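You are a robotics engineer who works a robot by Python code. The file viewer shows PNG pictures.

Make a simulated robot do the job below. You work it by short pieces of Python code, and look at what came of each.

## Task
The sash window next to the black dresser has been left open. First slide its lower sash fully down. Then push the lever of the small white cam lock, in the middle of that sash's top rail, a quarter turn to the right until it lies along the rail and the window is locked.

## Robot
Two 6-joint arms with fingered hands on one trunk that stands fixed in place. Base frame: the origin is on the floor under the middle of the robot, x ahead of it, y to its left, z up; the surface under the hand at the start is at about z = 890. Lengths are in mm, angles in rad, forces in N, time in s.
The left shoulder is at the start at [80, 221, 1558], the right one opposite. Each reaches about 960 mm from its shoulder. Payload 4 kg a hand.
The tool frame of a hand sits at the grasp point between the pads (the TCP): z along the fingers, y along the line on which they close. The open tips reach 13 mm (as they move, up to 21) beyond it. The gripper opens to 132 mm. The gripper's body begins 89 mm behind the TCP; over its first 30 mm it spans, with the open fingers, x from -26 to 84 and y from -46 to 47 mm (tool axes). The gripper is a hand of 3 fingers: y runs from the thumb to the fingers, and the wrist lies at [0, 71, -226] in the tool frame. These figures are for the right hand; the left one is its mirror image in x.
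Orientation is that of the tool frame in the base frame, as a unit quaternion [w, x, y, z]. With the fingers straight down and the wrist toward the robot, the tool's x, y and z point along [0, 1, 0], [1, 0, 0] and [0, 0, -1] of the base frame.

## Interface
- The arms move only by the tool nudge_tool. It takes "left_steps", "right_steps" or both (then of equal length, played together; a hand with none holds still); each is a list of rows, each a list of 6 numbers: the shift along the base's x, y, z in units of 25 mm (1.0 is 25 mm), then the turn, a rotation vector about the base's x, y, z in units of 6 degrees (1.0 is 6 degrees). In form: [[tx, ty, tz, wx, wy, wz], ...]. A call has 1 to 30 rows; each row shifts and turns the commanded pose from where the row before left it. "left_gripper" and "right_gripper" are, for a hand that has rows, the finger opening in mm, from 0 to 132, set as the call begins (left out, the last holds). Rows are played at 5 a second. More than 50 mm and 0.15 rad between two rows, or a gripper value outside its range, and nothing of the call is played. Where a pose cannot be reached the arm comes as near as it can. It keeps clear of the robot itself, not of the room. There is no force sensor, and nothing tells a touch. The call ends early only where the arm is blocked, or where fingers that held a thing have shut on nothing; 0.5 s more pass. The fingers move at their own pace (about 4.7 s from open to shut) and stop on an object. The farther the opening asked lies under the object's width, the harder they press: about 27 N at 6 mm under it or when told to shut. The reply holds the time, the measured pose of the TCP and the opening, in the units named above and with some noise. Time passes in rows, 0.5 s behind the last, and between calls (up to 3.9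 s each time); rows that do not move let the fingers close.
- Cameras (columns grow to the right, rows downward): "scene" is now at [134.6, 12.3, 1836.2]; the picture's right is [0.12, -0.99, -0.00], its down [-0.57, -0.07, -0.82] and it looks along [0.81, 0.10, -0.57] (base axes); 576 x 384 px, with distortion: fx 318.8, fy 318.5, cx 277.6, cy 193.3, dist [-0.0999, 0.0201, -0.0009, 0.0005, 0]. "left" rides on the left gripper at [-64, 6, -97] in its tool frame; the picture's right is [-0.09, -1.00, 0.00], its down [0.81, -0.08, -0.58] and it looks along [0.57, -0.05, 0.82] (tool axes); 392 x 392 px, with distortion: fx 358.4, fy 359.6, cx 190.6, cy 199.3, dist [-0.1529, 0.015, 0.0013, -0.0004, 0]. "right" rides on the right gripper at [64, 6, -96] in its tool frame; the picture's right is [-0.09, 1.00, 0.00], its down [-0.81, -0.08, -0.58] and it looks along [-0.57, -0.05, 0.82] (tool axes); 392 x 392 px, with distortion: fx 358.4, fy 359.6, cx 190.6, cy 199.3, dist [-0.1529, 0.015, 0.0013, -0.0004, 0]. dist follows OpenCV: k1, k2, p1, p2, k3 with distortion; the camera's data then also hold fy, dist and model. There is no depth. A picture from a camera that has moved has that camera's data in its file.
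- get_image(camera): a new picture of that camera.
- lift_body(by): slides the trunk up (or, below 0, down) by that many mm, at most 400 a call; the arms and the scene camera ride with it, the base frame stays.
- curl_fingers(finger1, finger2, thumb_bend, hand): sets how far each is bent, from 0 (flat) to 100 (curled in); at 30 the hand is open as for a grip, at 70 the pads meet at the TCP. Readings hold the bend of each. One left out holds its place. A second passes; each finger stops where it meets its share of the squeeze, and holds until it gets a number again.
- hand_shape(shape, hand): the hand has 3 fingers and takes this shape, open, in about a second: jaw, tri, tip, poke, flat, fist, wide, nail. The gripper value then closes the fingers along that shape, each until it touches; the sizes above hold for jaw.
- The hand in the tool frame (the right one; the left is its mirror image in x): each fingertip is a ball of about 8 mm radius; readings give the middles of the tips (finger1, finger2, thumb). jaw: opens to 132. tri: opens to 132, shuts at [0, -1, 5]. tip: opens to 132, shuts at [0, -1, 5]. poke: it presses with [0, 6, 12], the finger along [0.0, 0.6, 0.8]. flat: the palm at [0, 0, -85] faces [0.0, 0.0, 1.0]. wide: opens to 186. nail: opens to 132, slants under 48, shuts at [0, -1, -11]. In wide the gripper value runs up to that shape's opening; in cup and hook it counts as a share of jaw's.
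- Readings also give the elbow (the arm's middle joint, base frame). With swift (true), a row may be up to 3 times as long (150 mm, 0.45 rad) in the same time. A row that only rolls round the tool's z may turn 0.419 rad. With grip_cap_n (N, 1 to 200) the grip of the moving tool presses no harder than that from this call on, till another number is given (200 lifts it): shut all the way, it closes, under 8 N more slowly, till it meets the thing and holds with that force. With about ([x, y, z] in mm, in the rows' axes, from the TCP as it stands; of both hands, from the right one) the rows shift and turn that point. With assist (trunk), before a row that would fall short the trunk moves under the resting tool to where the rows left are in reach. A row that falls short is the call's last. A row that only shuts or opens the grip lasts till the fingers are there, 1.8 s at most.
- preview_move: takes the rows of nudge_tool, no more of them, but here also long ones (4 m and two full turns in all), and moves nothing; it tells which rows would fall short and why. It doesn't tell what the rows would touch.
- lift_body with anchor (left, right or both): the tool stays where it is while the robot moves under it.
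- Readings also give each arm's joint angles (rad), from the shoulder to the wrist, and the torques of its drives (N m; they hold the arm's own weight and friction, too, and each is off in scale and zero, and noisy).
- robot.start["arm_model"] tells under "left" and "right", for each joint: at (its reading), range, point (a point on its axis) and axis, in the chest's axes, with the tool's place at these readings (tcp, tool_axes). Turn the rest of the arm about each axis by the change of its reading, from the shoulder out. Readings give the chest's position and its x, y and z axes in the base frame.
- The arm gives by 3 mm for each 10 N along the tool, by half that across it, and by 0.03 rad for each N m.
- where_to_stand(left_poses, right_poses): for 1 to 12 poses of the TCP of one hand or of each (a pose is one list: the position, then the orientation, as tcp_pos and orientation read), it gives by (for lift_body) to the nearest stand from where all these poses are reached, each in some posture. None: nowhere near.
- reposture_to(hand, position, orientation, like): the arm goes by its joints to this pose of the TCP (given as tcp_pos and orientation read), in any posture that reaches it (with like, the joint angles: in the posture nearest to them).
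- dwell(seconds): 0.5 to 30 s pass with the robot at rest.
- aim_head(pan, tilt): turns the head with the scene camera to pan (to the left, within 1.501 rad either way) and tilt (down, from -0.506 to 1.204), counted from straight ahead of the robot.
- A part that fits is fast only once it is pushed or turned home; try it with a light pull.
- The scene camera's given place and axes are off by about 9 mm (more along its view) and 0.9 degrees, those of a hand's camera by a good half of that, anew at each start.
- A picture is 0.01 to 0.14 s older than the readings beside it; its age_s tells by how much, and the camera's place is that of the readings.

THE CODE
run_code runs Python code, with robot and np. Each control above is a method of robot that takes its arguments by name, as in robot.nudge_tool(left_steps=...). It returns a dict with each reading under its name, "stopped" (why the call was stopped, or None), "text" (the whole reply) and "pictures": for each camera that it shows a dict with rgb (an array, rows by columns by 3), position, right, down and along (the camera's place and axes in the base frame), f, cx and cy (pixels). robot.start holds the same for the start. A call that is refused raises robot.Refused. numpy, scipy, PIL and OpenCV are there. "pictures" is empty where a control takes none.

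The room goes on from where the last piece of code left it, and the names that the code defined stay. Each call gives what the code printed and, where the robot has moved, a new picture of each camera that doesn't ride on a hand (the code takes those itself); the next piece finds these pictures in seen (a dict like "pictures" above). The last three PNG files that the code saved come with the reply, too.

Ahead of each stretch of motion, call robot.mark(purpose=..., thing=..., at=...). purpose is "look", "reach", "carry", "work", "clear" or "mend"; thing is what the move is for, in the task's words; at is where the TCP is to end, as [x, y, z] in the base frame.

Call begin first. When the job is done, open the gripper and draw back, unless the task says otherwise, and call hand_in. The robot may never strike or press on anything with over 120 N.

Request:
begin()

```text
The code runs in /workdir/runs/start0.
time: 0.0
left_tcp_pos: [601.0, 221.0, 944.7]
left_orientation: [-0.001, 0.707, 0.707, 0.0]
left_gripper_width: 131.9
left_shape: jaw
left_bend: [30.0, 30.0, 30.0]
left_fingertips: [[-11.8, 74.4, 4.6], [12.0, 73.8, 4.3], [0.4, -74.7, 4.0]]
left_joint angles: [0.0, 0.681, 0.0, 0.637, 0.0, -2.012, 0.0]
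left_joint torques: [3.02, 16.78, 0.51, 2.91, 0.38, -0.14, -0.13]
left_elbow: [347.9, 223.9, 1292.2]
right_tcp_pos: [598.7, -220.5, 945.0]
right_orientation: [-0.001, 0.707, 0.707, -0.001]
right_gripper_width: 131.8
right_shape: jaw
right_bend: [30.0, 30.0, 30.0]
right_fingertips: [[12.9, 74.5, 5.6], [-12.1, 74.2, 4.9], [0.1, -74.9, 3.5]]
right_joint angles: [0.0, 0.679, 0.0, 0.637, 0.0, -2.012, 0.0]
right_joint torques: [1.8, 19.81, -1.25, 4.73, 0.15, -0.52, 0.0]
right_elbow: [343.3, -218.4, 1289.1]
trunk travel left (down, up): [-811.0, 29.0]
chest position: [6.6, -0.4, 1562.1]
chest axes: [[1.0, 0.0, -0.0036], [0.0, 1.0, 0.0], [0.0036, 0.0, 1.0]]
head pan, tilt: [0.126, 0.604]
at 0 s; pictures: scene
```

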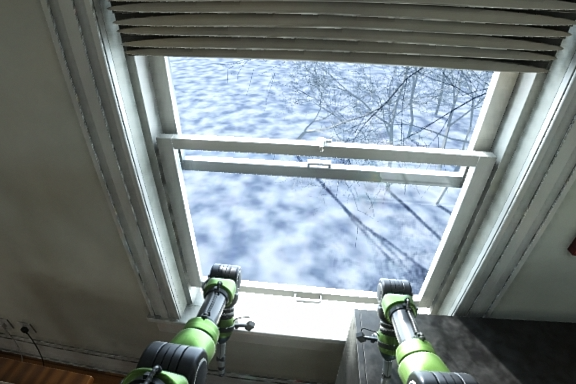

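```python
from PIL import Image
import json
s=robot.start
print({k:v for k,v in s.items() if k not in ('pictures','text')})
p=s['pictures']['scene']
print({k:v for k,v in p.items() if k!='rgb'})
Image.fromarray(p['rgb']).resize((1728,1152),Image.LANCZOS).save('s0.png')
for c in ('left','right'):
    r=robot.get_image(camera=c)
    q=r['pictures'][c]
    print({k:v for k,v in q.items() if k!='rgb'})
    Image.fromarray(q['rgb']).resize((784,784),Image.LANCZOS).save(c+'0.png')
```

```text
{'stopped': None, 'time': 0.0, 'left_tcp_pos': [601.0, 221.0, 944.7], 'left_orientation': [-0.001, 0.707, 0.707, 0.0], 'left_gripper_width': 131.9, 'left_shape': 'jaw', 'left_bend': [30.0, 30.0, 30.0], 'left_fingertips': [[-11.8, 74.4, 4.6], [12.0, 73.8, 4.3], [0.4, -74.7, 4.0]], 'left_joint angles': [0.0, 0.681, 0.0, 0.637, 0.0, -2.012, 0.0], 'left_joint torques': [3.02, 16.78, 0.51, 2.91, 0.38, -0.14, -0.13], 'left_elbow': [347.9, 223.9, 1292.2], 'right_tcp_pos': [598.7, -220.5, 945.0], 'right_orientation': [-0.001, 0.707, 0.707, -0.001], 'right_gripper_width': 131.8, 'right_shape': 'jaw', 'right_bend': [30.0, 30.0, 30.0], 'right_fingertips': [[12.9, 74.5, 5.6], [-12.1, 74.2, 4.9], [0.1, -74.9, 3.5]], 'right_joint angles': [0.0, 0.679, 0.0, 0.637, 0.0, -2.012, 0.0], 'right_joint torques': [1.8, 19.81, -1.25, 4.73, 0.15, -0.52, 0.0], 'right_elbow': [343.3, -218.4, 1289.1], 'trunk travel left (down, up)': [-811.0, 29.0], 'chest position': [6.6, -0.4, 1562.1], 'chest axes': [[1.0, 0.0, -0.0036], [0.0, 1.0, 0.0], [0.0036, 0.0, 1.0]], 'head pan, tilt': [0.126, 0.604], 'arm_model': {'left': {'at': [0.00017, 0.68103, 0.0, 0.63617, 0.00017, -2.01306, 0.00035], 'range': [[-1.8675, 1.8675], [-1.15192, 2.16421], [0.0, 0.0], [0.03491, 2.56563], [-2.86234, 2.86234], [-2.00713, 2.00713], [-3.00197,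 3.00197]], 'point': [[74.0, 220.8, 100.0], [74.4, 220.8, -3.6], [145.5, 220.8, -90.7], [340.9, 220.9, -270.1], [437.6, 220.9, -333.9], [662.9, 220.9, -391.4], [618.3, 220.9, -445.3]], 'axis': [[-0.0036, 0.0, 1.0], [0.0001, -1.0, 0.0], [0.0, 0.0, 0.0], [0.0001, -1.0, 0.0], [-0.9689, -0.0001, 0.2474], [0.0002, -1.0, 0.0002], [0.6382, 0.0003, 0.7699]], 'slides': [False, False, False, False, False, False, False], 'tcp': [593.6, 220.9, -617.5], 'tool_axes': [[-0.0005, 1.0, 0.0], [1.0, 0.0005, 0.006], [0.006, 0.0, -1.0]]}, 'right': {'at': [0.0, 0.67963, 0.0, 0.63757, -0.00017, -2.01306, 0.0], 'range': [[-1.8675, 1.8675], [-1.15192, 2.16421], [0.0, 0.0], [0.03491, 2.56563], [-2.86234, 2.86234], [-2.00713, 2.00713], [-3.00197, 3.00197]], 'point': [[74.0, -220.8, 100.0], [74.4, -220.8, -3.6], [145.4, -220.8, -90.8], [340.6, -220.8, -270.4], [437.2, -220.8, -334.3], [662.6, -220.9, -391.8], [617.9, -220.9, -445.7]], 'axis': [[0.0036, 0.0, -1.0], [0.0, -1.0, 0.0], [0.0, 0.0, 0.0], [0.0, -1.0, 0.0], [0.9689, 0.0, -0.2474], [0.0, -1.0, 0.0001], [-0.6382, -0.0001, -0.7699]], 'slides': [False, False, False, False, False, False, False], 'tcp': [593.2, -220.9, -617.8], 'tool_axes': [[0.0, 1.0, -0.0001], [1.0, 0.0, 0.006], [0.006, -0.0001, -1.0]]}}}
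{'position': array([ 134.6,   12.3, 1836.2]), 'right': array([ 1.249e-01, -9.922e-01, -4.000e-04]), 'down': array([-0.5669, -0.071 , -0.8207]), 'along': array([ 0.8143,  0.1027, -0.5713]), 'f': 318.8, 'cx': 277.6, 'cy': 193.3, 'fy': 318.5, 'dist': array([-0.0999,  0.0201, -0.0009,  0.0005,  0.    ]), 'model': 'radial', 'age_s': 0.097}
{'position': array([ 607.2,  156.2, 1039. ]), 'right': array([-9.956e-01, -9.370e-02,  6.000e-04]), 'down': array([-0.0762,  0.8146,  0.575 ]), 'along': array([-0.0544,  0.5724, -0.8181]), 'f': 358.4, 'cx': 190.6, 'cy': 199.3, 'fy': 359.6, 'dist': array([-0.1529,  0.015 ,  0.0013, -0.0004,  0.    ]), 'model': 'radial', 'age_s': 0.098}
{'position': array([ 605.8, -158.1, 1042.9]), 'right': array([ 0.9957, -0.0923, -0.0016]), 'down': array([-0.0746, -0.814 ,  0.5761]), 'along': array([-0.0545, -0.5735, -0.8173]), 'f': 358.4, 'cx': 190.6, 'cy': 199.3, 'fy': 359.6, 'dist': array([-0.1529,  0.015 ,  0.0013, -0.0004,  0.    ]), 'model': 'radial', 'age_s': 0.112}
at 0 s; pictures: s0.png, left0.png, right0.png
```

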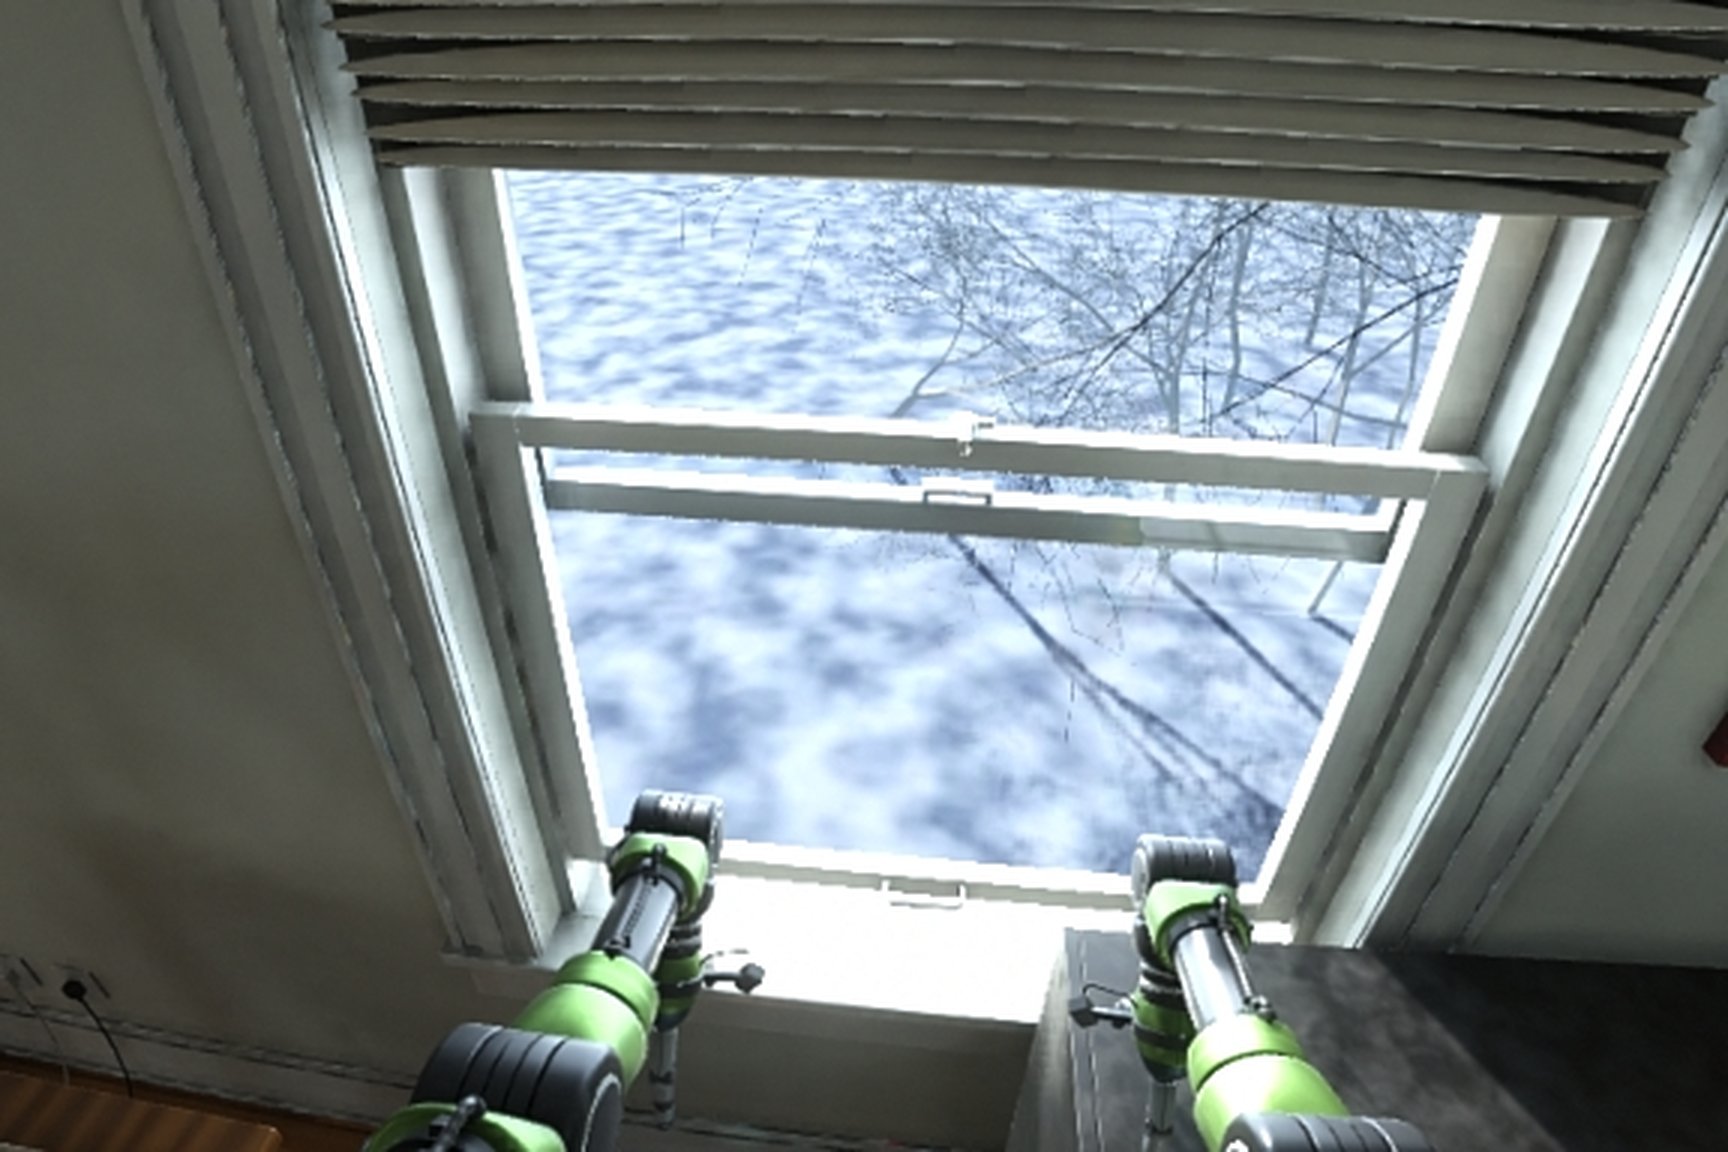

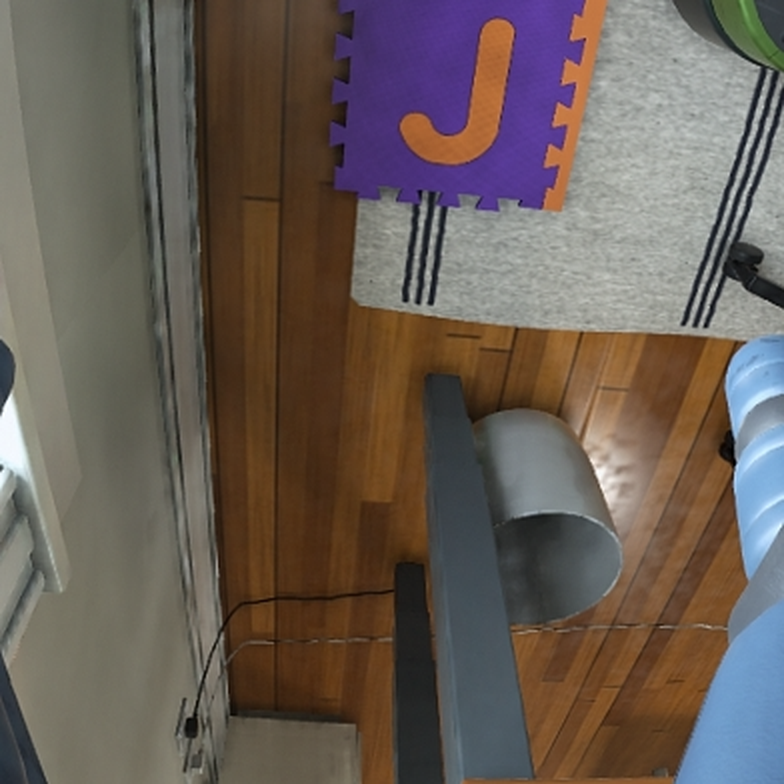

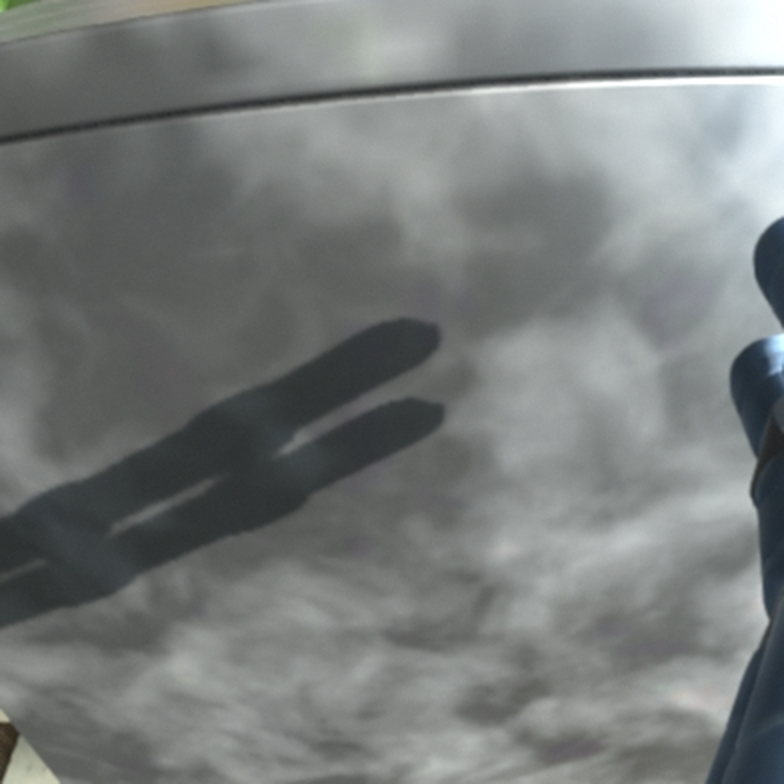

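```python
import cv2
from scipy.spatial.transform import Rotation as R
def KD(p):
    return np.array([[p['f'],0,p['cx']],[0,p.get('fy',p['f']),p['cy']],[0,0,1.]]), np.array(p['dist'],float)
def ray(p,u,v):
    K,D=KD(p)
    x=cv2.undistortPointsIter(np.array([[[u,v]]],float),K,D,None,None,(3,100,1e-9))[0,0]
    d=x[0]*np.array(p['right'])+x[1]*np.array(p['down'])+np.array(p['along'])
    return np.array(p['position'],float), d/np.linalg.norm(d)
def proj(p,X):
    K,D=KD(p)
    M=np.array([p['right'],p['down'],p['along']])
    Xc=(np.atleast_2d(X)-p['position'])@M.T
    return cv2.projectPoints(Xc.astype(float),np.zeros(3),np.zeros(3),K,D)[0][:,0]
def hit(p,u,v,ax,val):
    o,d=ray(p,u,v); return o+d*(val-o[ax])/d[ax]
def tri(obs):
    A=np.zeros((3,3));b=np.zeros(3);rs=[]
    for p,u,v in obs:
        o,d=ray(p,u,v);M=np.eye(3)-np.outer(d,d);A+=M;b+=M@o;rs.append((o,M))
    X=np.linalg.solve(A,b)
    return X,[round(float(np.linalg.norm(M@(X-o))),1) for o,M in rs]
from PIL import ImageDraw
def crop(rgb,x0,y0,x1,y1,k,name,gamma=1.0,step=10):
    a=rgb[y0:y1,x0:x1].astype(float)/255
    a=(a**gamma*255).astype(np.uint8)
    im=Image.fromarray(a).resize(((x1-x0)*k,(y1-y0)*k),Image.BICUBIC)
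    d=ImageDraw.Draw(im)
    for x in range((x0//step+1)*step,x1,step):
        d.line([((x-x0+.5)*k,0),((x-x0+.5)*k,8)],fill='red');d.text(((x-x0+.5)*k+2,8),str(x),fill='red')
    for y in range((y0//step+1)*step,y1,step):
        d.line([(0,(y-y0+.5)*k),(8,(y-y0+.5)*k)],fill='red');d.text((10,(y-y0+.5)*k-4),str(y),fill='red')
    im.save(name)
def avg(cam,n=6):
    ps=[robot.get_image(camera=cam)['pictures'][cam] for i in range(n)]
    q=dict(ps[0]);q['rgb']=np.mean([x['rgb'] for x in ps],0).round().astype(np.uint8)
    for k in ('position','right','down','along'): q[k]=np.mean([x[k] for x in ps],0)
    return q
S0=avg('scene')
L0=avg('left',2);R0=avg('right',2)
crop(S0['rgb'],290,125,350,180,16,'a.png',2.0)
crop(S0['rgb'],130,260,480,370,4,'b.png',1.5)
crop(S0['rgb'],130,110,230,190,10,'c.png',1.0)
```

```text
at 0 s; pictures: a.png, b.png, c.png
```

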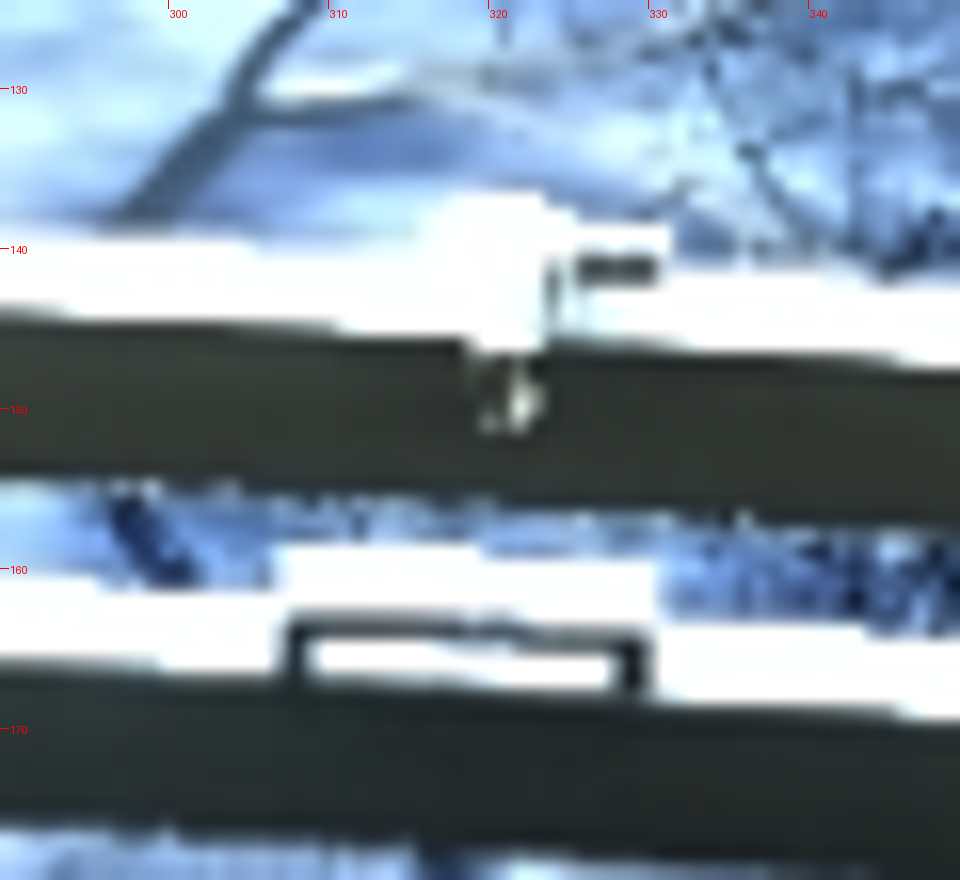

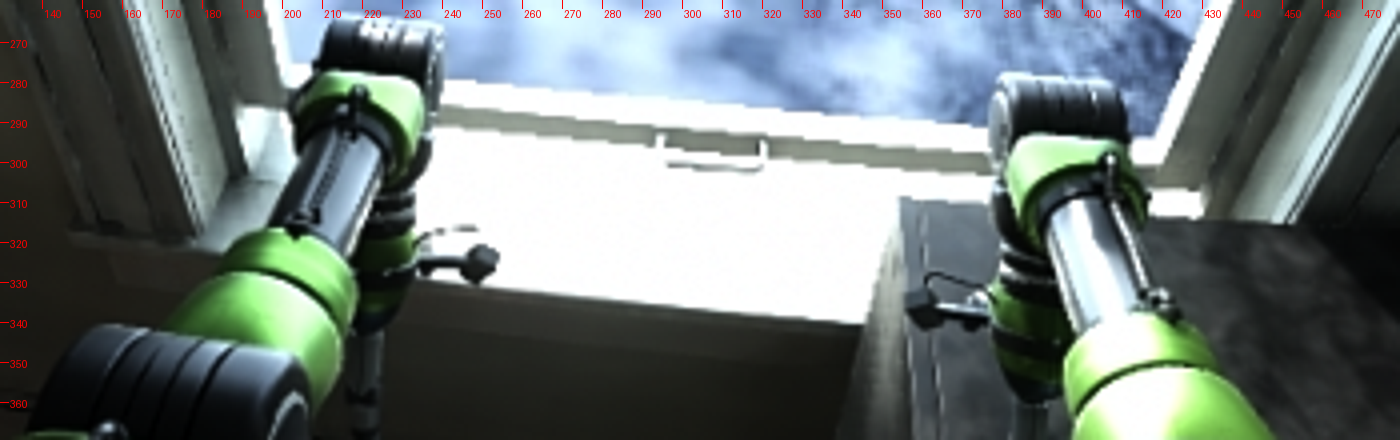

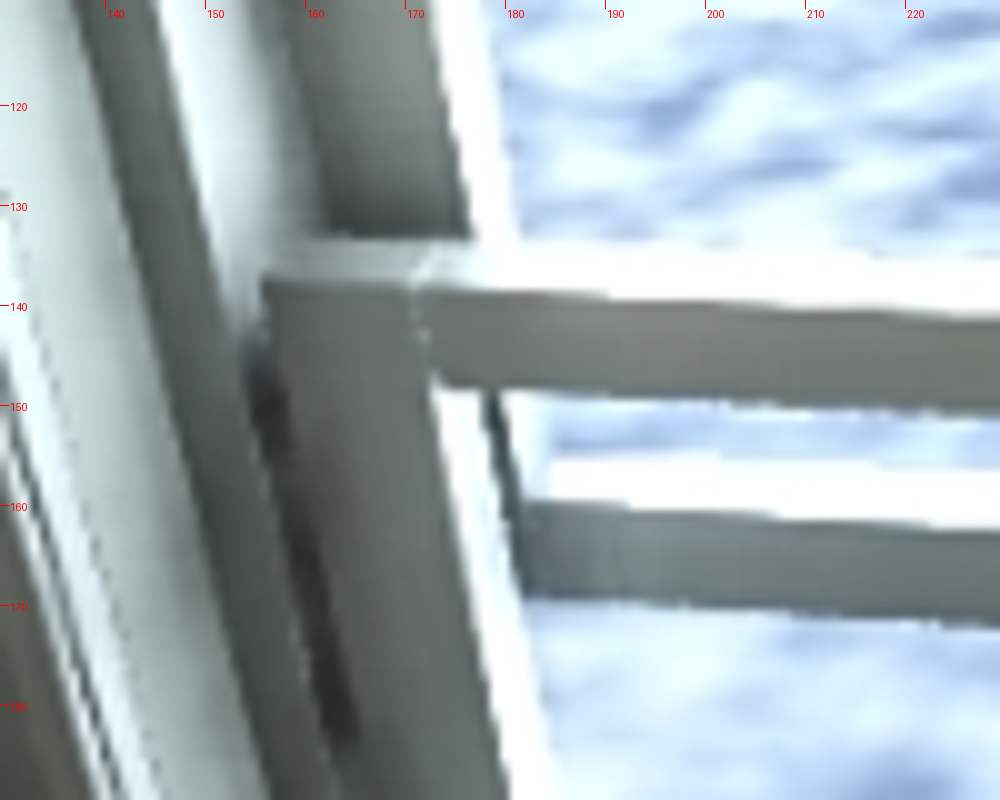

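```python
print('plug',tri([(S0,24.2,329.2),(L0,95.3,363)]))
print('sill corner',tri([(S0,147,318),(L0,30,295)]))
for uv in [(100,10),(103,150),(107,250),(114,355)]: print('floor/wall',hit(L0,*uv,2,0))
# direction of rail
for z in (1450,):
    print([hit(S0,*uv,2,z).round() for uv in [(155.5,137.3),(230,141),(300,144.3),(350,147.2),(495,157)]])
print([hit(S0,*uv,2,890).round() for uv in [(355,309),(451,315),(575,322),(359,383)]])
crop(L0['rgb'],0,200,130,392,6,'a.png',1.0)
crop(S0['rgb'],130,270,230,345,10,'b.png',0.7)
crop(S0['rgb'],440,120,540,200,10,'c.png',1.0)
```

```text
plug (array([ 864.29770643, 1532.76348891,  276.31768688]), [3.2, 3.2])
sill corner (array([842.99255154, 669.33795379, 636.58008132]), [2.3, 2.3])
floor/wall [839.80610045 285.59045524   0.        ]
floor/wall [841.51736907 714.2888878    0.        ]
floor/wall [ 846.40192898 1158.80376936    0.        ]
floor/wall [ 852.10289836 1934.56726557    0.        ]
[array([ 924.,  469., 1450.]), array([ 922.,  246., 1450.]), array([ 925.,   50., 1450.]), array([ 926.,  -85., 1450.]), array([ 926., -475., 1450.])]
[array([ 821., -171.,  890.]), array([ 827., -503.,  890.]), array([ 829., -945.,  890.]), array([ 567., -168.,  890.])]
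at 0 s; pictures: a.png, b.png, c.png
```

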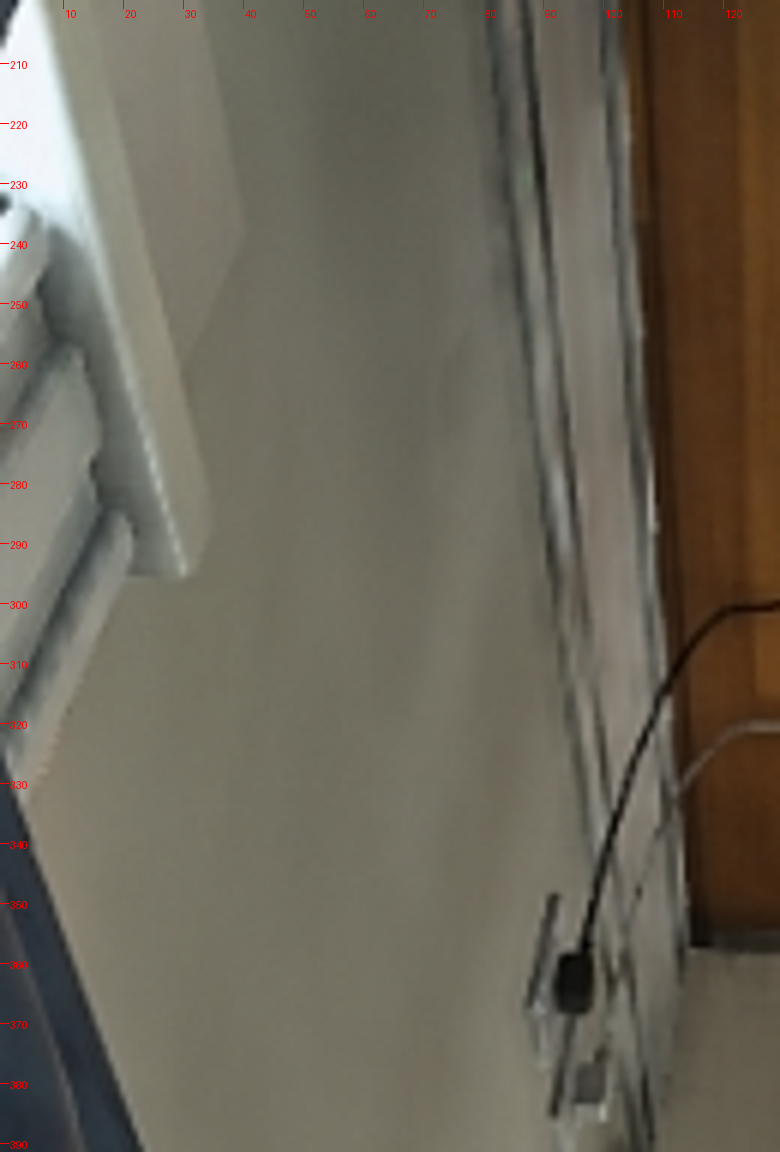

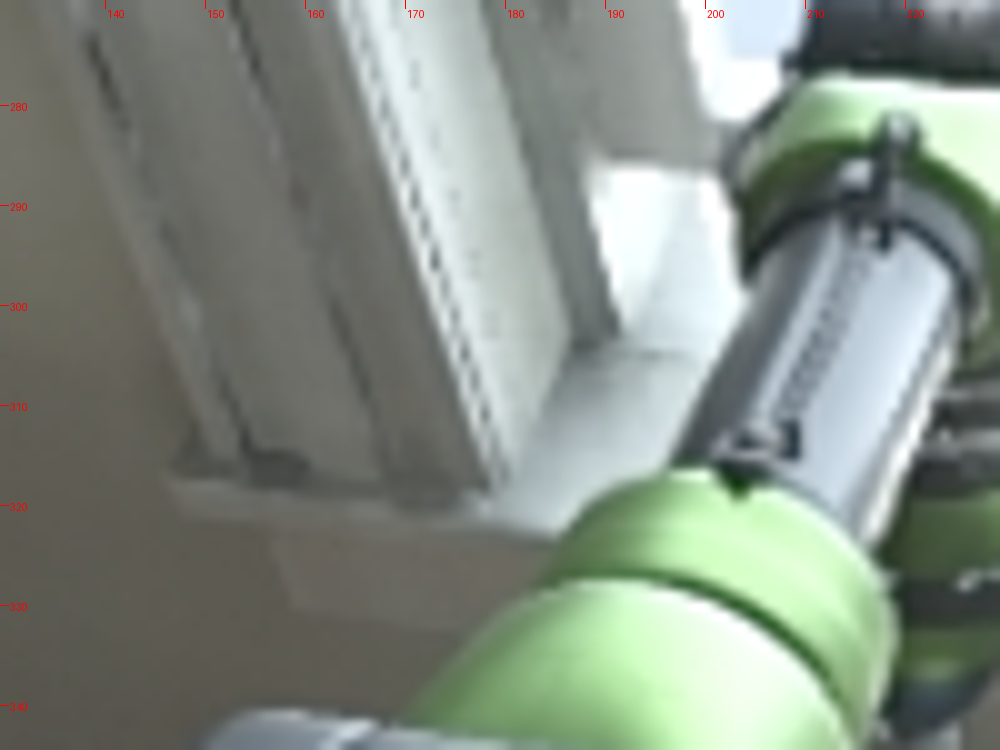

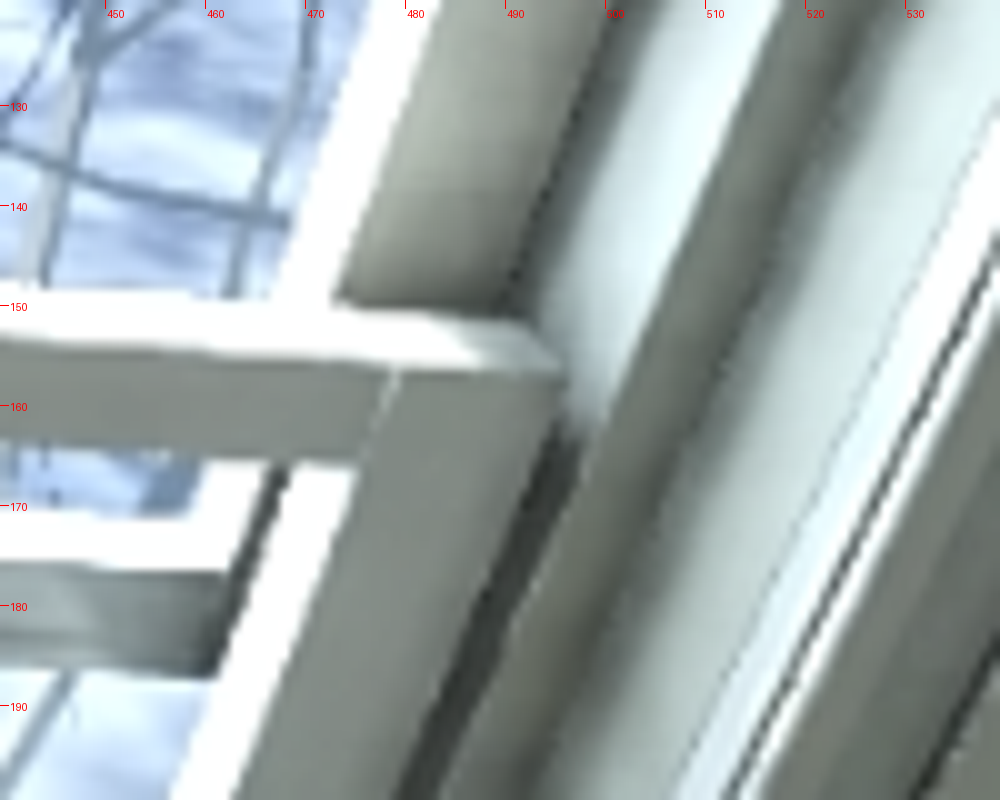

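```python
for z in (637,660):
  print(z,[hit(S0,*uv,2,z).round() for uv in [(147,318),(178.5,319),(186.5,304),(191.5,303.5),(198,305),(345,340)]])
for x in (900,925,950):
  print(x)
  for n,uv,dx in [('TL',(155.5,137.3),0),('TLback',(160,133.3),35),('TR',(496,157),0),('TRback',(490.5,151.3),35),('top mid',(310,145),0),('top back',(310,140),35),('rail low',(310,155.5),0),('BL',(189,285.5),0),('Bmid',(307,297.5),0),('Btop',(307,292),0),('upper top',(310,166.7),38),('upper low',(310,177),38),('lock',(321,139),18),('lever tip',(321,149),-30),('keepL',(307,163),40),('keepR',(330,164),40),('blind',(320,63),-70)]:
    print('  ',n,hit(S0,*uv,0,x+dx).round())
```

```text
637 [array([840., 668., 637.]), array([857., 531., 637.]), array([936., 523., 637.]), array([942., 501., 637.]), array([938., 470., 637.]), array([ 851., -170.,  637.])]
660 [array([826., 656., 660.]), array([843., 521., 660.]), array([920., 513., 660.]), array([926., 492., 660.]), array([923., 461., 660.]), array([ 837., -167.,  660.])]
900
   TL [ 900.  456. 1462.]
   TLback [ 935.  459. 1458.]
   TR [ 900. -461. 1463.]
   TRback [ 935. -462. 1461.]
   top mid [ 900.   23. 1462.]
   top back [ 935.   24. 1460.]
   rail low [ 900.   21. 1431.]
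   BL [900. 466. 819.]
   Bmid [900.  -4. 825.]
   Btop [900.  -2. 858.]
   upper top [ 938.   19. 1374.]
   upper low [ 938.   17. 1339.]
   lock [ 918.   -5. 1473.]
   lever tip [ 870.   -6. 1467.]
   keepL [ 940.   29. 1385.]
   keepR [ 940.  -37. 1386.]
   blind [ 830.   11. 1686.]
925
   TL [ 925.  470. 1449.]
   TLback [ 960.  473. 1446.]
   TR [ 925. -477. 1451.]
   TRback [ 960. -477. 1450.]
   top mid [ 925.   23. 1450.]
   top back [ 960.   24. 1448.]
   rail low [ 925.   21. 1418.]
   BL [925. 480. 786.]
   Bmid [925.  -4. 792.]
   Btop [925.  -2. 826.]
   upper top [ 963.   20. 1360.]
   upper low [ 963.   18. 1324.]
   lock [ 943.   -6. 1461.]
   lever tip [ 895.   -7. 1455.]
   keepL [ 965.   29. 1371.]
   keepR [ 965.  -39. 1372.]
   blind [ 855.   11. 1681.]
950
   TL [ 950.  485. 1437.]
   TLback [ 985.  487. 1434.]
   TR [ 950. -492. 1438.]
   TRback [ 985. -492. 1438.]
   top mid [ 950.   23. 1437.]
   top back [ 985.   25. 1436.]
   rail low [ 950.   22. 1404.]
   BL [950. 495. 753.]
   Bmid [950.  -5. 759.]
   Btop [950.  -3. 794.]
   upper top [ 988.   20. 1346.]
   upper low [ 988.   18. 1309.]
   lock [ 968.   -6. 1449.]
   lever tip [ 920.   -7. 1442.]
   keepL [ 990.   30. 1357.]
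   keepR [ 990.  -40. 1358.]
   blind [ 880.   11. 1676.]
at 0 s; pictures: none, as the robot has not moved
```

```python
from scipy.spatial.transform import Slerp
def q2R(q): return R.from_quat([q[1],q[2],q[3],q[0]])
def R2q(r):
    q=r.as_quat();return [float(q[3]),float(q[0]),float(q[1]),float(q[2])]
HS=R.from_matrix(np.array([[0,0,1],[0,-1,0],[1,0,0]]).T)
def ori(pitch,yaw=0,roll=0):
    return R.from_euler('z',yaw,degrees=True)*R.from_euler('y',pitch,degrees=True)*HS*R.from_euler('z',roll,degrees=True)
cmd={'p':np.array([599.5,-220.8,945.]),'R':R.from_matrix(np.array([[0,1,0],[1,0,0],[0,0,-1.]]).T)}
def rows_of(poses):
    p,r=cmd['p'],cmd['R'];out=[]
    for P,Rr in poses:
        out.append([float(v) for v in np.r_[(P-p)/25,np.degrees((Rr*r.inv()).as_rotvec())/6]]);p,r=P,Rr
    return out
def path(P,Rr,n,ctrl=None,ease=True):
    P=np.array(P,float);p0=cmd['p'];sl=Slerp([0,1],R.concatenate([cmd['R'],Rr]));out=[]
    c=(p0+P)/2 if ctrl is None else np.array(ctrl,float)
    for i in range(1,n+1):
        t=i/n
        if ease: t=0.3*t+0.7*(3*t*t-2*t**3)
        t=min(t,1.0)
        out.append(((1-t)**2*p0+2*t*(1-t)*c+t*t*P,sl(t)))
    return out
def show(r):
    for k in ('stopped','time','right_tcp_pos','right_orientation','right_gripper_width','right_bend','right_fingertips','right_joint angles','right_joint torques','right_elbow','chest position'): print(k,r.get(k))
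    print('cmd',cmd['p'].round(1),'err',(np.array(r['right_tcp_pos'])-cmd['p']).round(1),'rot err deg',np.degrees((q2R(r['right_orientation'])*cmd['R'].inv()).as_rotvec()).round(2))
def go(poses,**kw):
    r=robot.nudge_tool(right_steps=rows_of(poses),**kw)
    cmd['p'],cmd['R']=poses[-1]
    show(r);return r
RP=ori(20,0,-5.9)
ps=path([810,-40,1490],RP,24,ctrl=[650,-170,1330])
rw=np.array(rows_of(ps));print(np.linalg.norm(rw[:,:3],axis=1).max()*25,np.radians(np.linalg.norm(rw[:,3:],axis=1).max()*6))
ex=[(np.array(v,float),RP) for v in ([900,-10,1485],[965,-6,1460],[965,-6,1345])]
print(robot.preview_move(right_steps=rows_of(ps+ex))['text'])
print(robot.where_to_stand(right_poses=[[980,-6,1450]+R2q(RP),[980,-6,1335]+R2q(RP)])['text'])
```

```text
35.48638245994483 0.10296745381498741
right hand would fall short: row 1, 2, 3, 4, 5, 6, 7, 8, 9, 10, 11, 12, 13, 14, 15, 16, 17, 18, 19, 20, 21, 22, 23, 24, 25, 26, 27 (row 1: joint 5 at its end (1 is at the shoulder); short by 12.0 mm and 0.035 rad; another posture of the arm reaches the last pose; with assist the robot looks for a place from which the rows are in reach)
right fingertips at the last pose, as now bent (base frame): [[975.0, -78.0, 1361.0], [967.0, -81.0, 1339.0], [965.0, 69.0, 1336.0]]
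by: None
at 0 s; pictures: scene
```

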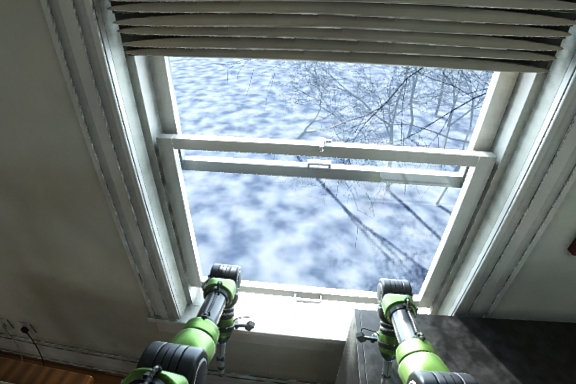

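```python
from scipy.optimize import least_squares
AM=robot.start['arm_model']
chest={'p':np.array(robot.start['chest position']),'A':np.array(robot.start['chest axes']).T}
def fk(q,h='right'):
    m=AM[h];Rm=np.eye(3);t=np.zeros(3)
    for i in range(7):
        a=np.array(m['axis'][i]);
        if np.linalg.norm(a)<.5: continue
        a=a/np.linalg.norm(a);pt=np.array(m['point'][i])
        Ri=R.from_rotvec(a*(q[i]-m['at'][i])).as_matrix()
        t=t+Rm@(pt-Ri@pt);Rm=Rm@Ri
    P=Rm@np.array(m['tcp'])+t;T=Rm@np.array(m['tool_axes']).T
    return chest['A']@P+chest['p'],R.from_matrix(chest['A']@T)
idx=[0,1,3,4,5,6]
def ik(P,Rr,q0,h='right'):
    rg=np.array(AM[h]['range'])[idx]
    def f(x):
        q=np.zeros(7);q[idx]=x;p,r=fk(q,h);return np.r_[p-P,200*(r*Rr.inv()).as_rotvec()]
    s=least_squares(f,np.clip(np.array(q0)[idx],rg[:,0]+1e-4,rg[:,1]-1e-4),bounds=(rg[:,0],rg[:,1]))
    q=np.zeros(7);q[idx]=s.x;return q,np.linalg.norm(s.fun)
q0=np.array(robot.start['right_joint angles'])
print(fk(q0)[0])
for P in ([810,-40,1490],[900,-10,1485],[965,-6,1460],[965,-6,1345],[980,-6,1335]):
    for seed in ([.2,1,0,.8,1,-.8,0],[.2,1,0,.8,-1,-.8,0]):
        q,e=ik(np.array(P),RP,seed);print(P,q.round(2),round(e,2))
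for x in (930,950,960,970):
    print(x,robot.where_to_stand(right_poses=[[x,-6,1450]+R2q(RP),[x,-6,1345]+R2q(RP)])['text'])
```

```text
[ 597.22826934 -221.25986971  941.621464  ]
[810, -40, 1490] [-0.21  0.8   0.    1.7   0.52 -1.34  1.41] 0.0
[810, -40, 1490] [-0.21  0.8   0.    1.7   0.52 -1.34  1.41] 0.0
[900, -10, 1485] [-0.23  0.99  0.    1.25  0.55 -1.11  1.28] 0.0
[900, -10, 1485] [-0.23  0.99  0.    1.25  0.55 -1.11  1.28] 0.0
[965, -6, 1460] [-0.21  1.17  0.    0.8   0.66 -0.89  1.08] 0.0
[965, -6, 1460] [-0.21  1.17  0.    0.8   0.66 -0.89  1.08] 0.0
[965, -6, 1345] [-0.21  1.06  0.    0.67  0.81 -0.72  0.87] 0.0
[965, -6, 1345] [-0.21  1.06  0.    0.67  0.81 -0.72  0.87] 0.0
[980, -6, 1335] [-0.21  1.19  0.    0.39  0.97 -0.63  0.67] 0.0
[980, -6, 1335] [-0.21  1.19  0.    0.39  0.97 -0.63  0.67] 0.0
930 by: 0.0
950 by: -100.0
960 by: None
970 by: None
at 0 s; pictures: scene
```

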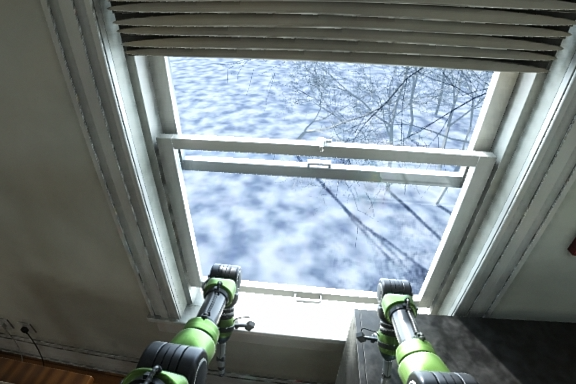

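```python
W1=np.array([810,-40,1490.])
q1,_=ik(W1,RP,[-.2,.8,0,1.7,.5,-1.3,1.4])
p00,r00=fk(q0);dp=cmd['p']-p00;dr=(cmd['R']*r00.inv()).as_rotvec()
n=22;ps=[]
for i in range(1,n+1):
    t=i/n;t=0.3*t+0.7*(3*t*t-2*t**3)
    P,Rr=fk(q0+(q1-q0)*t);ps.append((P+dp*(1-t),R.from_rotvec(dr*(1-t))*Rr))
ps[-1]=(W1,RP)
print(np.array([p for p,_ in ps]).round())
rw=np.array(rows_of(ps));print(np.linalg.norm(rw[:,:3],axis=1).max()*25,np.radians(np.linalg.norm(rw[:,3:],axis=1).max()*6))
ex=[(np.array(v,float),RP) for v in ([900,-10,1485],[965,-6,1460],[965,-6,1345],[975,-6,1335],[985,-6,1335])]
print(robot.preview_move(right_steps=rows_of(ps+ex))['text'])
```

```text
[[ 610. -219.  950.]
 [ 625. -216.  958.]
 [ 644. -212.  969.]
 [ 665. -207.  983.]
 [ 688. -201. 1001.]
 [ 712. -194. 1023.]
 [ 737. -186. 1049.]
 [ 760. -176. 1078.]
 [ 781. -166. 1110.]
 [ 799. -155. 1145.]
 [ 814. -143. 1181.]
 [ 826. -131. 1219.]
 [ 834. -119. 1256.]
 [ 838. -107. 1293.]
 [ 840.  -95. 1328.]
 [ 839.  -84. 1362.]
 [ 835.  -74. 1393.]
 [ 830.  -64. 1420.]
 [ 825.  -56. 1444.]
 [ 819.  -49. 1464.]
 [ 814.  -44. 1479.]
 [ 810.  -40. 1490.]]
41.12339638716991 0.12473304982838604
every row is in reach
right fingertips at the last pose, as now bent (base frame): [[995.0, -78.0, 1351.0], [987.0, -81.0, 1328.0], [985.0, 69.0, 1326.0]]
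at 0 s; pictures: scene
```

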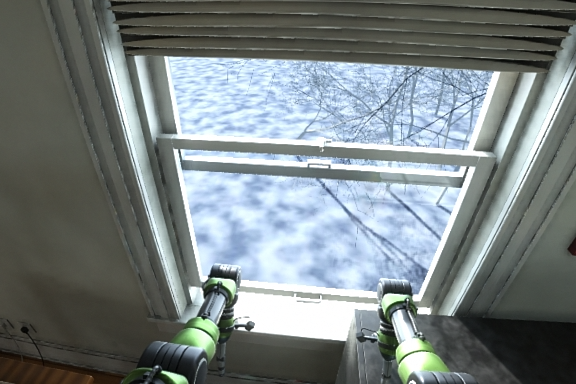

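```python
ps=[]
for i in range(1,n+1):
    t=i/n;t=0.3*t+0.7*(3*t*t-2*t**3)
    P,Rr=fk(q0+(q1-q0)*t);ps.append((P+dp*(1-t)-np.array([55*4*t*(1-t),0,0]),R.from_rotvec(dr*(1-t))*Rr))
ps[-1]=(W1,RP)
print(max((P+Rr.apply([12,74,5]))[0] for P,Rr in ps), min((P+Rr.apply([0,-75,5]))[2] for P,Rr in ps))
t=robot.preview_move(right_steps=rows_of(ps))['text'];print(t)
if t.startswith('every row'):
    robot.mark(purpose='reach',thing="top rail of the lower sash",at=[955,-6,1465])
    r=go(ps,right_gripper=105)
    H1=avg('right');S1=avg('scene');r1=r
    crop(H1['rgb'],0,0,392,392,3,'a.png',1.0,20)
```

```text
823.3824128646995 942.6227896890532
every row is in reach
right fingertips at the last pose, as now bent (base frame): [[820.0, -112.0, 1506.0], [812.0, -115.0, 1483.0], [810.0, 35.0, 1481.0]]
stopped None
time 5.8
right_tcp_pos [810.5, -40.8, 1489.2]
right_orientation [0.031, 0.819, 0.043, 0.571]
right_gripper_width 105.1
right_bend [38.0, 38.0, 38.0]
right_fingertips [[12.3, 61.6, 5.5], [-12.2, 60.4, 5.2], [-0.2, -61.5, 3.6]]
right_joint angles [-0.209, 0.785, 0.0, 1.716, 0.515, -1.342, 1.408]
right_joint torques [1.92, 20.32, -1.34, 5.22, 0.3, 0.91, -0.08]
right_elbow [367.8, -160.9, 1323.0]
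chest position [5.3, 0.6, 1561.8]
cmd [ 810.  -40. 1490.] err [ 0.5 -0.8 -0.8] rot err deg [-0.2   0.23 -0.03]
at 6 s; pictures: scene, a.png
```

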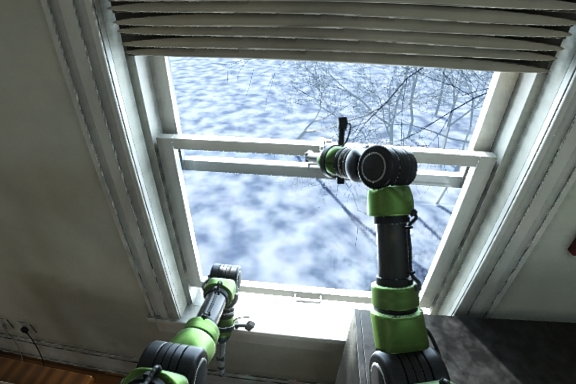

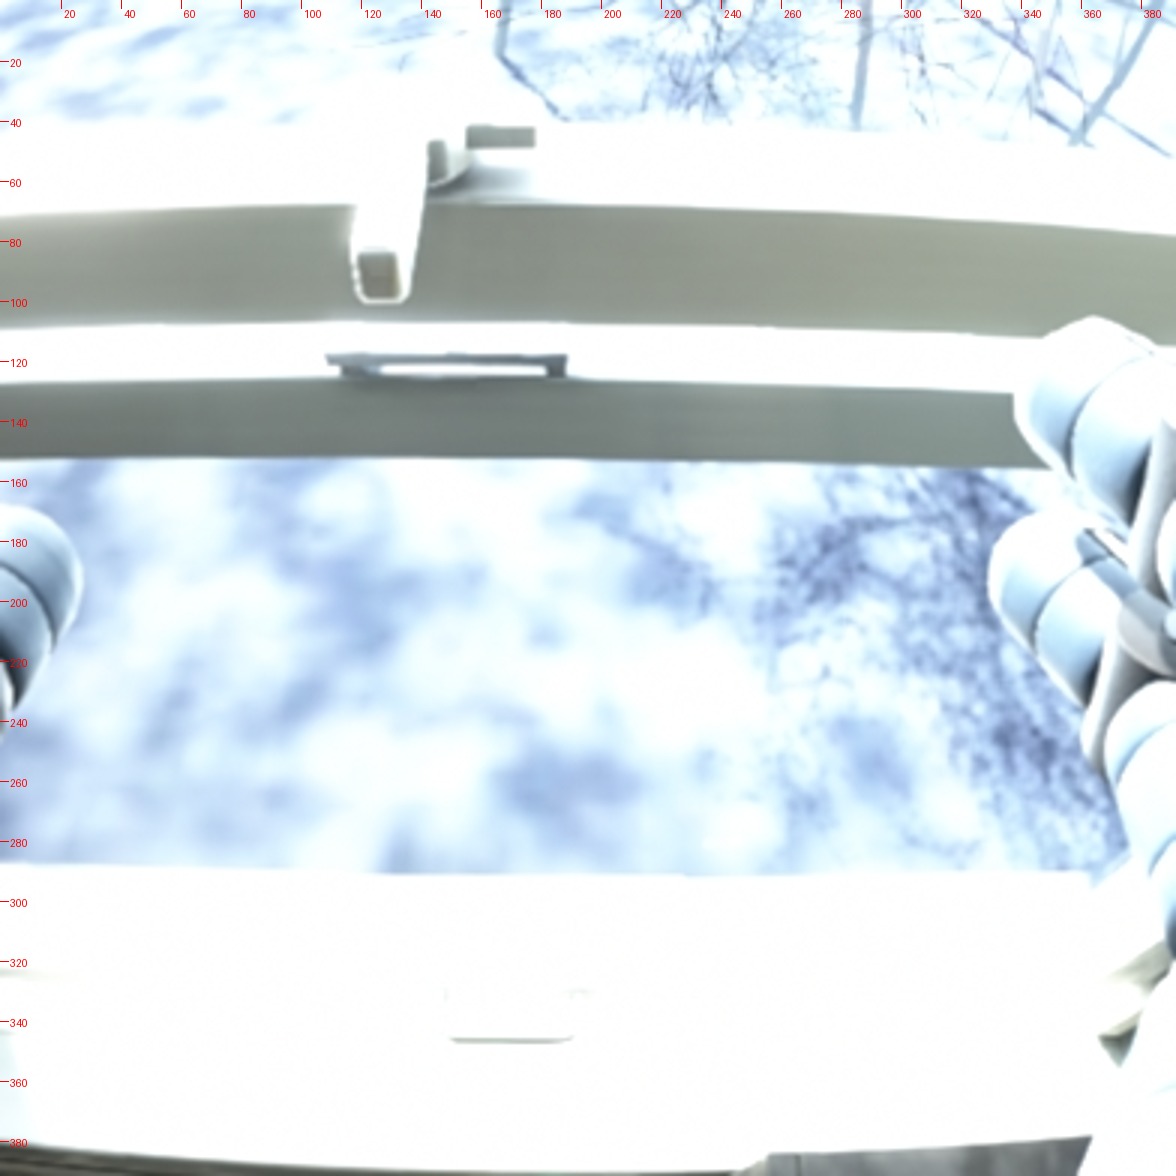

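```python
print({k:v for k,v in H1.items() if k!='rgb'})
for n_,a,b in [('tongue end',(330.5,141.2),(178,45.3)),('tongue root',(325.5,141.2),(155,45)),('lever end',(320.7,149),(125.5,91)),('keepL',(307.2,166.7),(113,125)),('keepR',(330,167.8),(188,125)),('handleL',(295.5,300.5),(150,346)),('handleR',(320.5,302),(190,346)),('dresser',(355,309),(256,384))]:
    X,e=tri([(S0,*a),(H1,*b)]);print(n_,X.round(1),e)
def tips(r): return np.array(r['right_tcp_pos'])+q2R(r['right_orientation']).apply(r['right_fingertips'])
print(tips(r1),proj(H1,tips(r1)),proj(S1,tips(r1)),proj(S1,H1['position']),proj(S0,[L0['position'],R0['position']]))
crop(H1['rgb'],100,25,200,135,10,'a.png',2.5,10)
crop(S1['rgb'],290,105,380,195,10,'b.png',1,10)
```

```text
{'position': array([ 740.9,  -39.6, 1583.7]), 'right': array([ 0.0027, -0.9999,  0.0123]), 'down': array([-0.8223, -0.0091, -0.5689]), 'along': array([ 0.5691, -0.0085, -0.8223]), 'f': 358.4, 'cx': 190.6, 'cy': 199.3, 'fy': 359.6, 'dist': array([-0.1529,  0.015 ,  0.0013, -0.0004,  0.    ]), 'model': 'radial', 'age_s': 0.091}
tongue end [ 962.8  -32.6 1447.2] [0.7, 0.7]
tongue root [ 956.9  -18.  1450.1] [1.7, 1.7]
lever end [ 907.3   -4.7 1450.2] [2.3, 2.3]
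keepL [ 988.1   30.  1346.4] [2.2, 2.2]
keepR [ 993.   -40.4 1343.6] [1.1, 1.1]
handleL [909.2  39.1 786.6] [0.6, 0.6]
handleR [907.8 -52.4 795.4] [4.9, 4.9]
dresser [ 818.7 -167.7  892.7] [2.3, 2.3]
[[ 822.05038835 -100.76058511 1504.92948704]
 [ 813.29968148 -102.1608184  1482.05494932]
 [ 811.65388371   20.32703889 1481.62347911]] [[375.08506547 133.97990187]
 [360.05228211 196.26291931]
 [ 20.20589023 197.57804164]] [[362.81036822 146.28389705]
 [362.34507725 156.74833739]
 [310.19674662 153.97919372]] [[341.60001687 126.9556101 ]] [[247.15870014 330.49561644]
 [363.80892279 342.57093889]]
at 6 s; pictures: a.png, b.png
```

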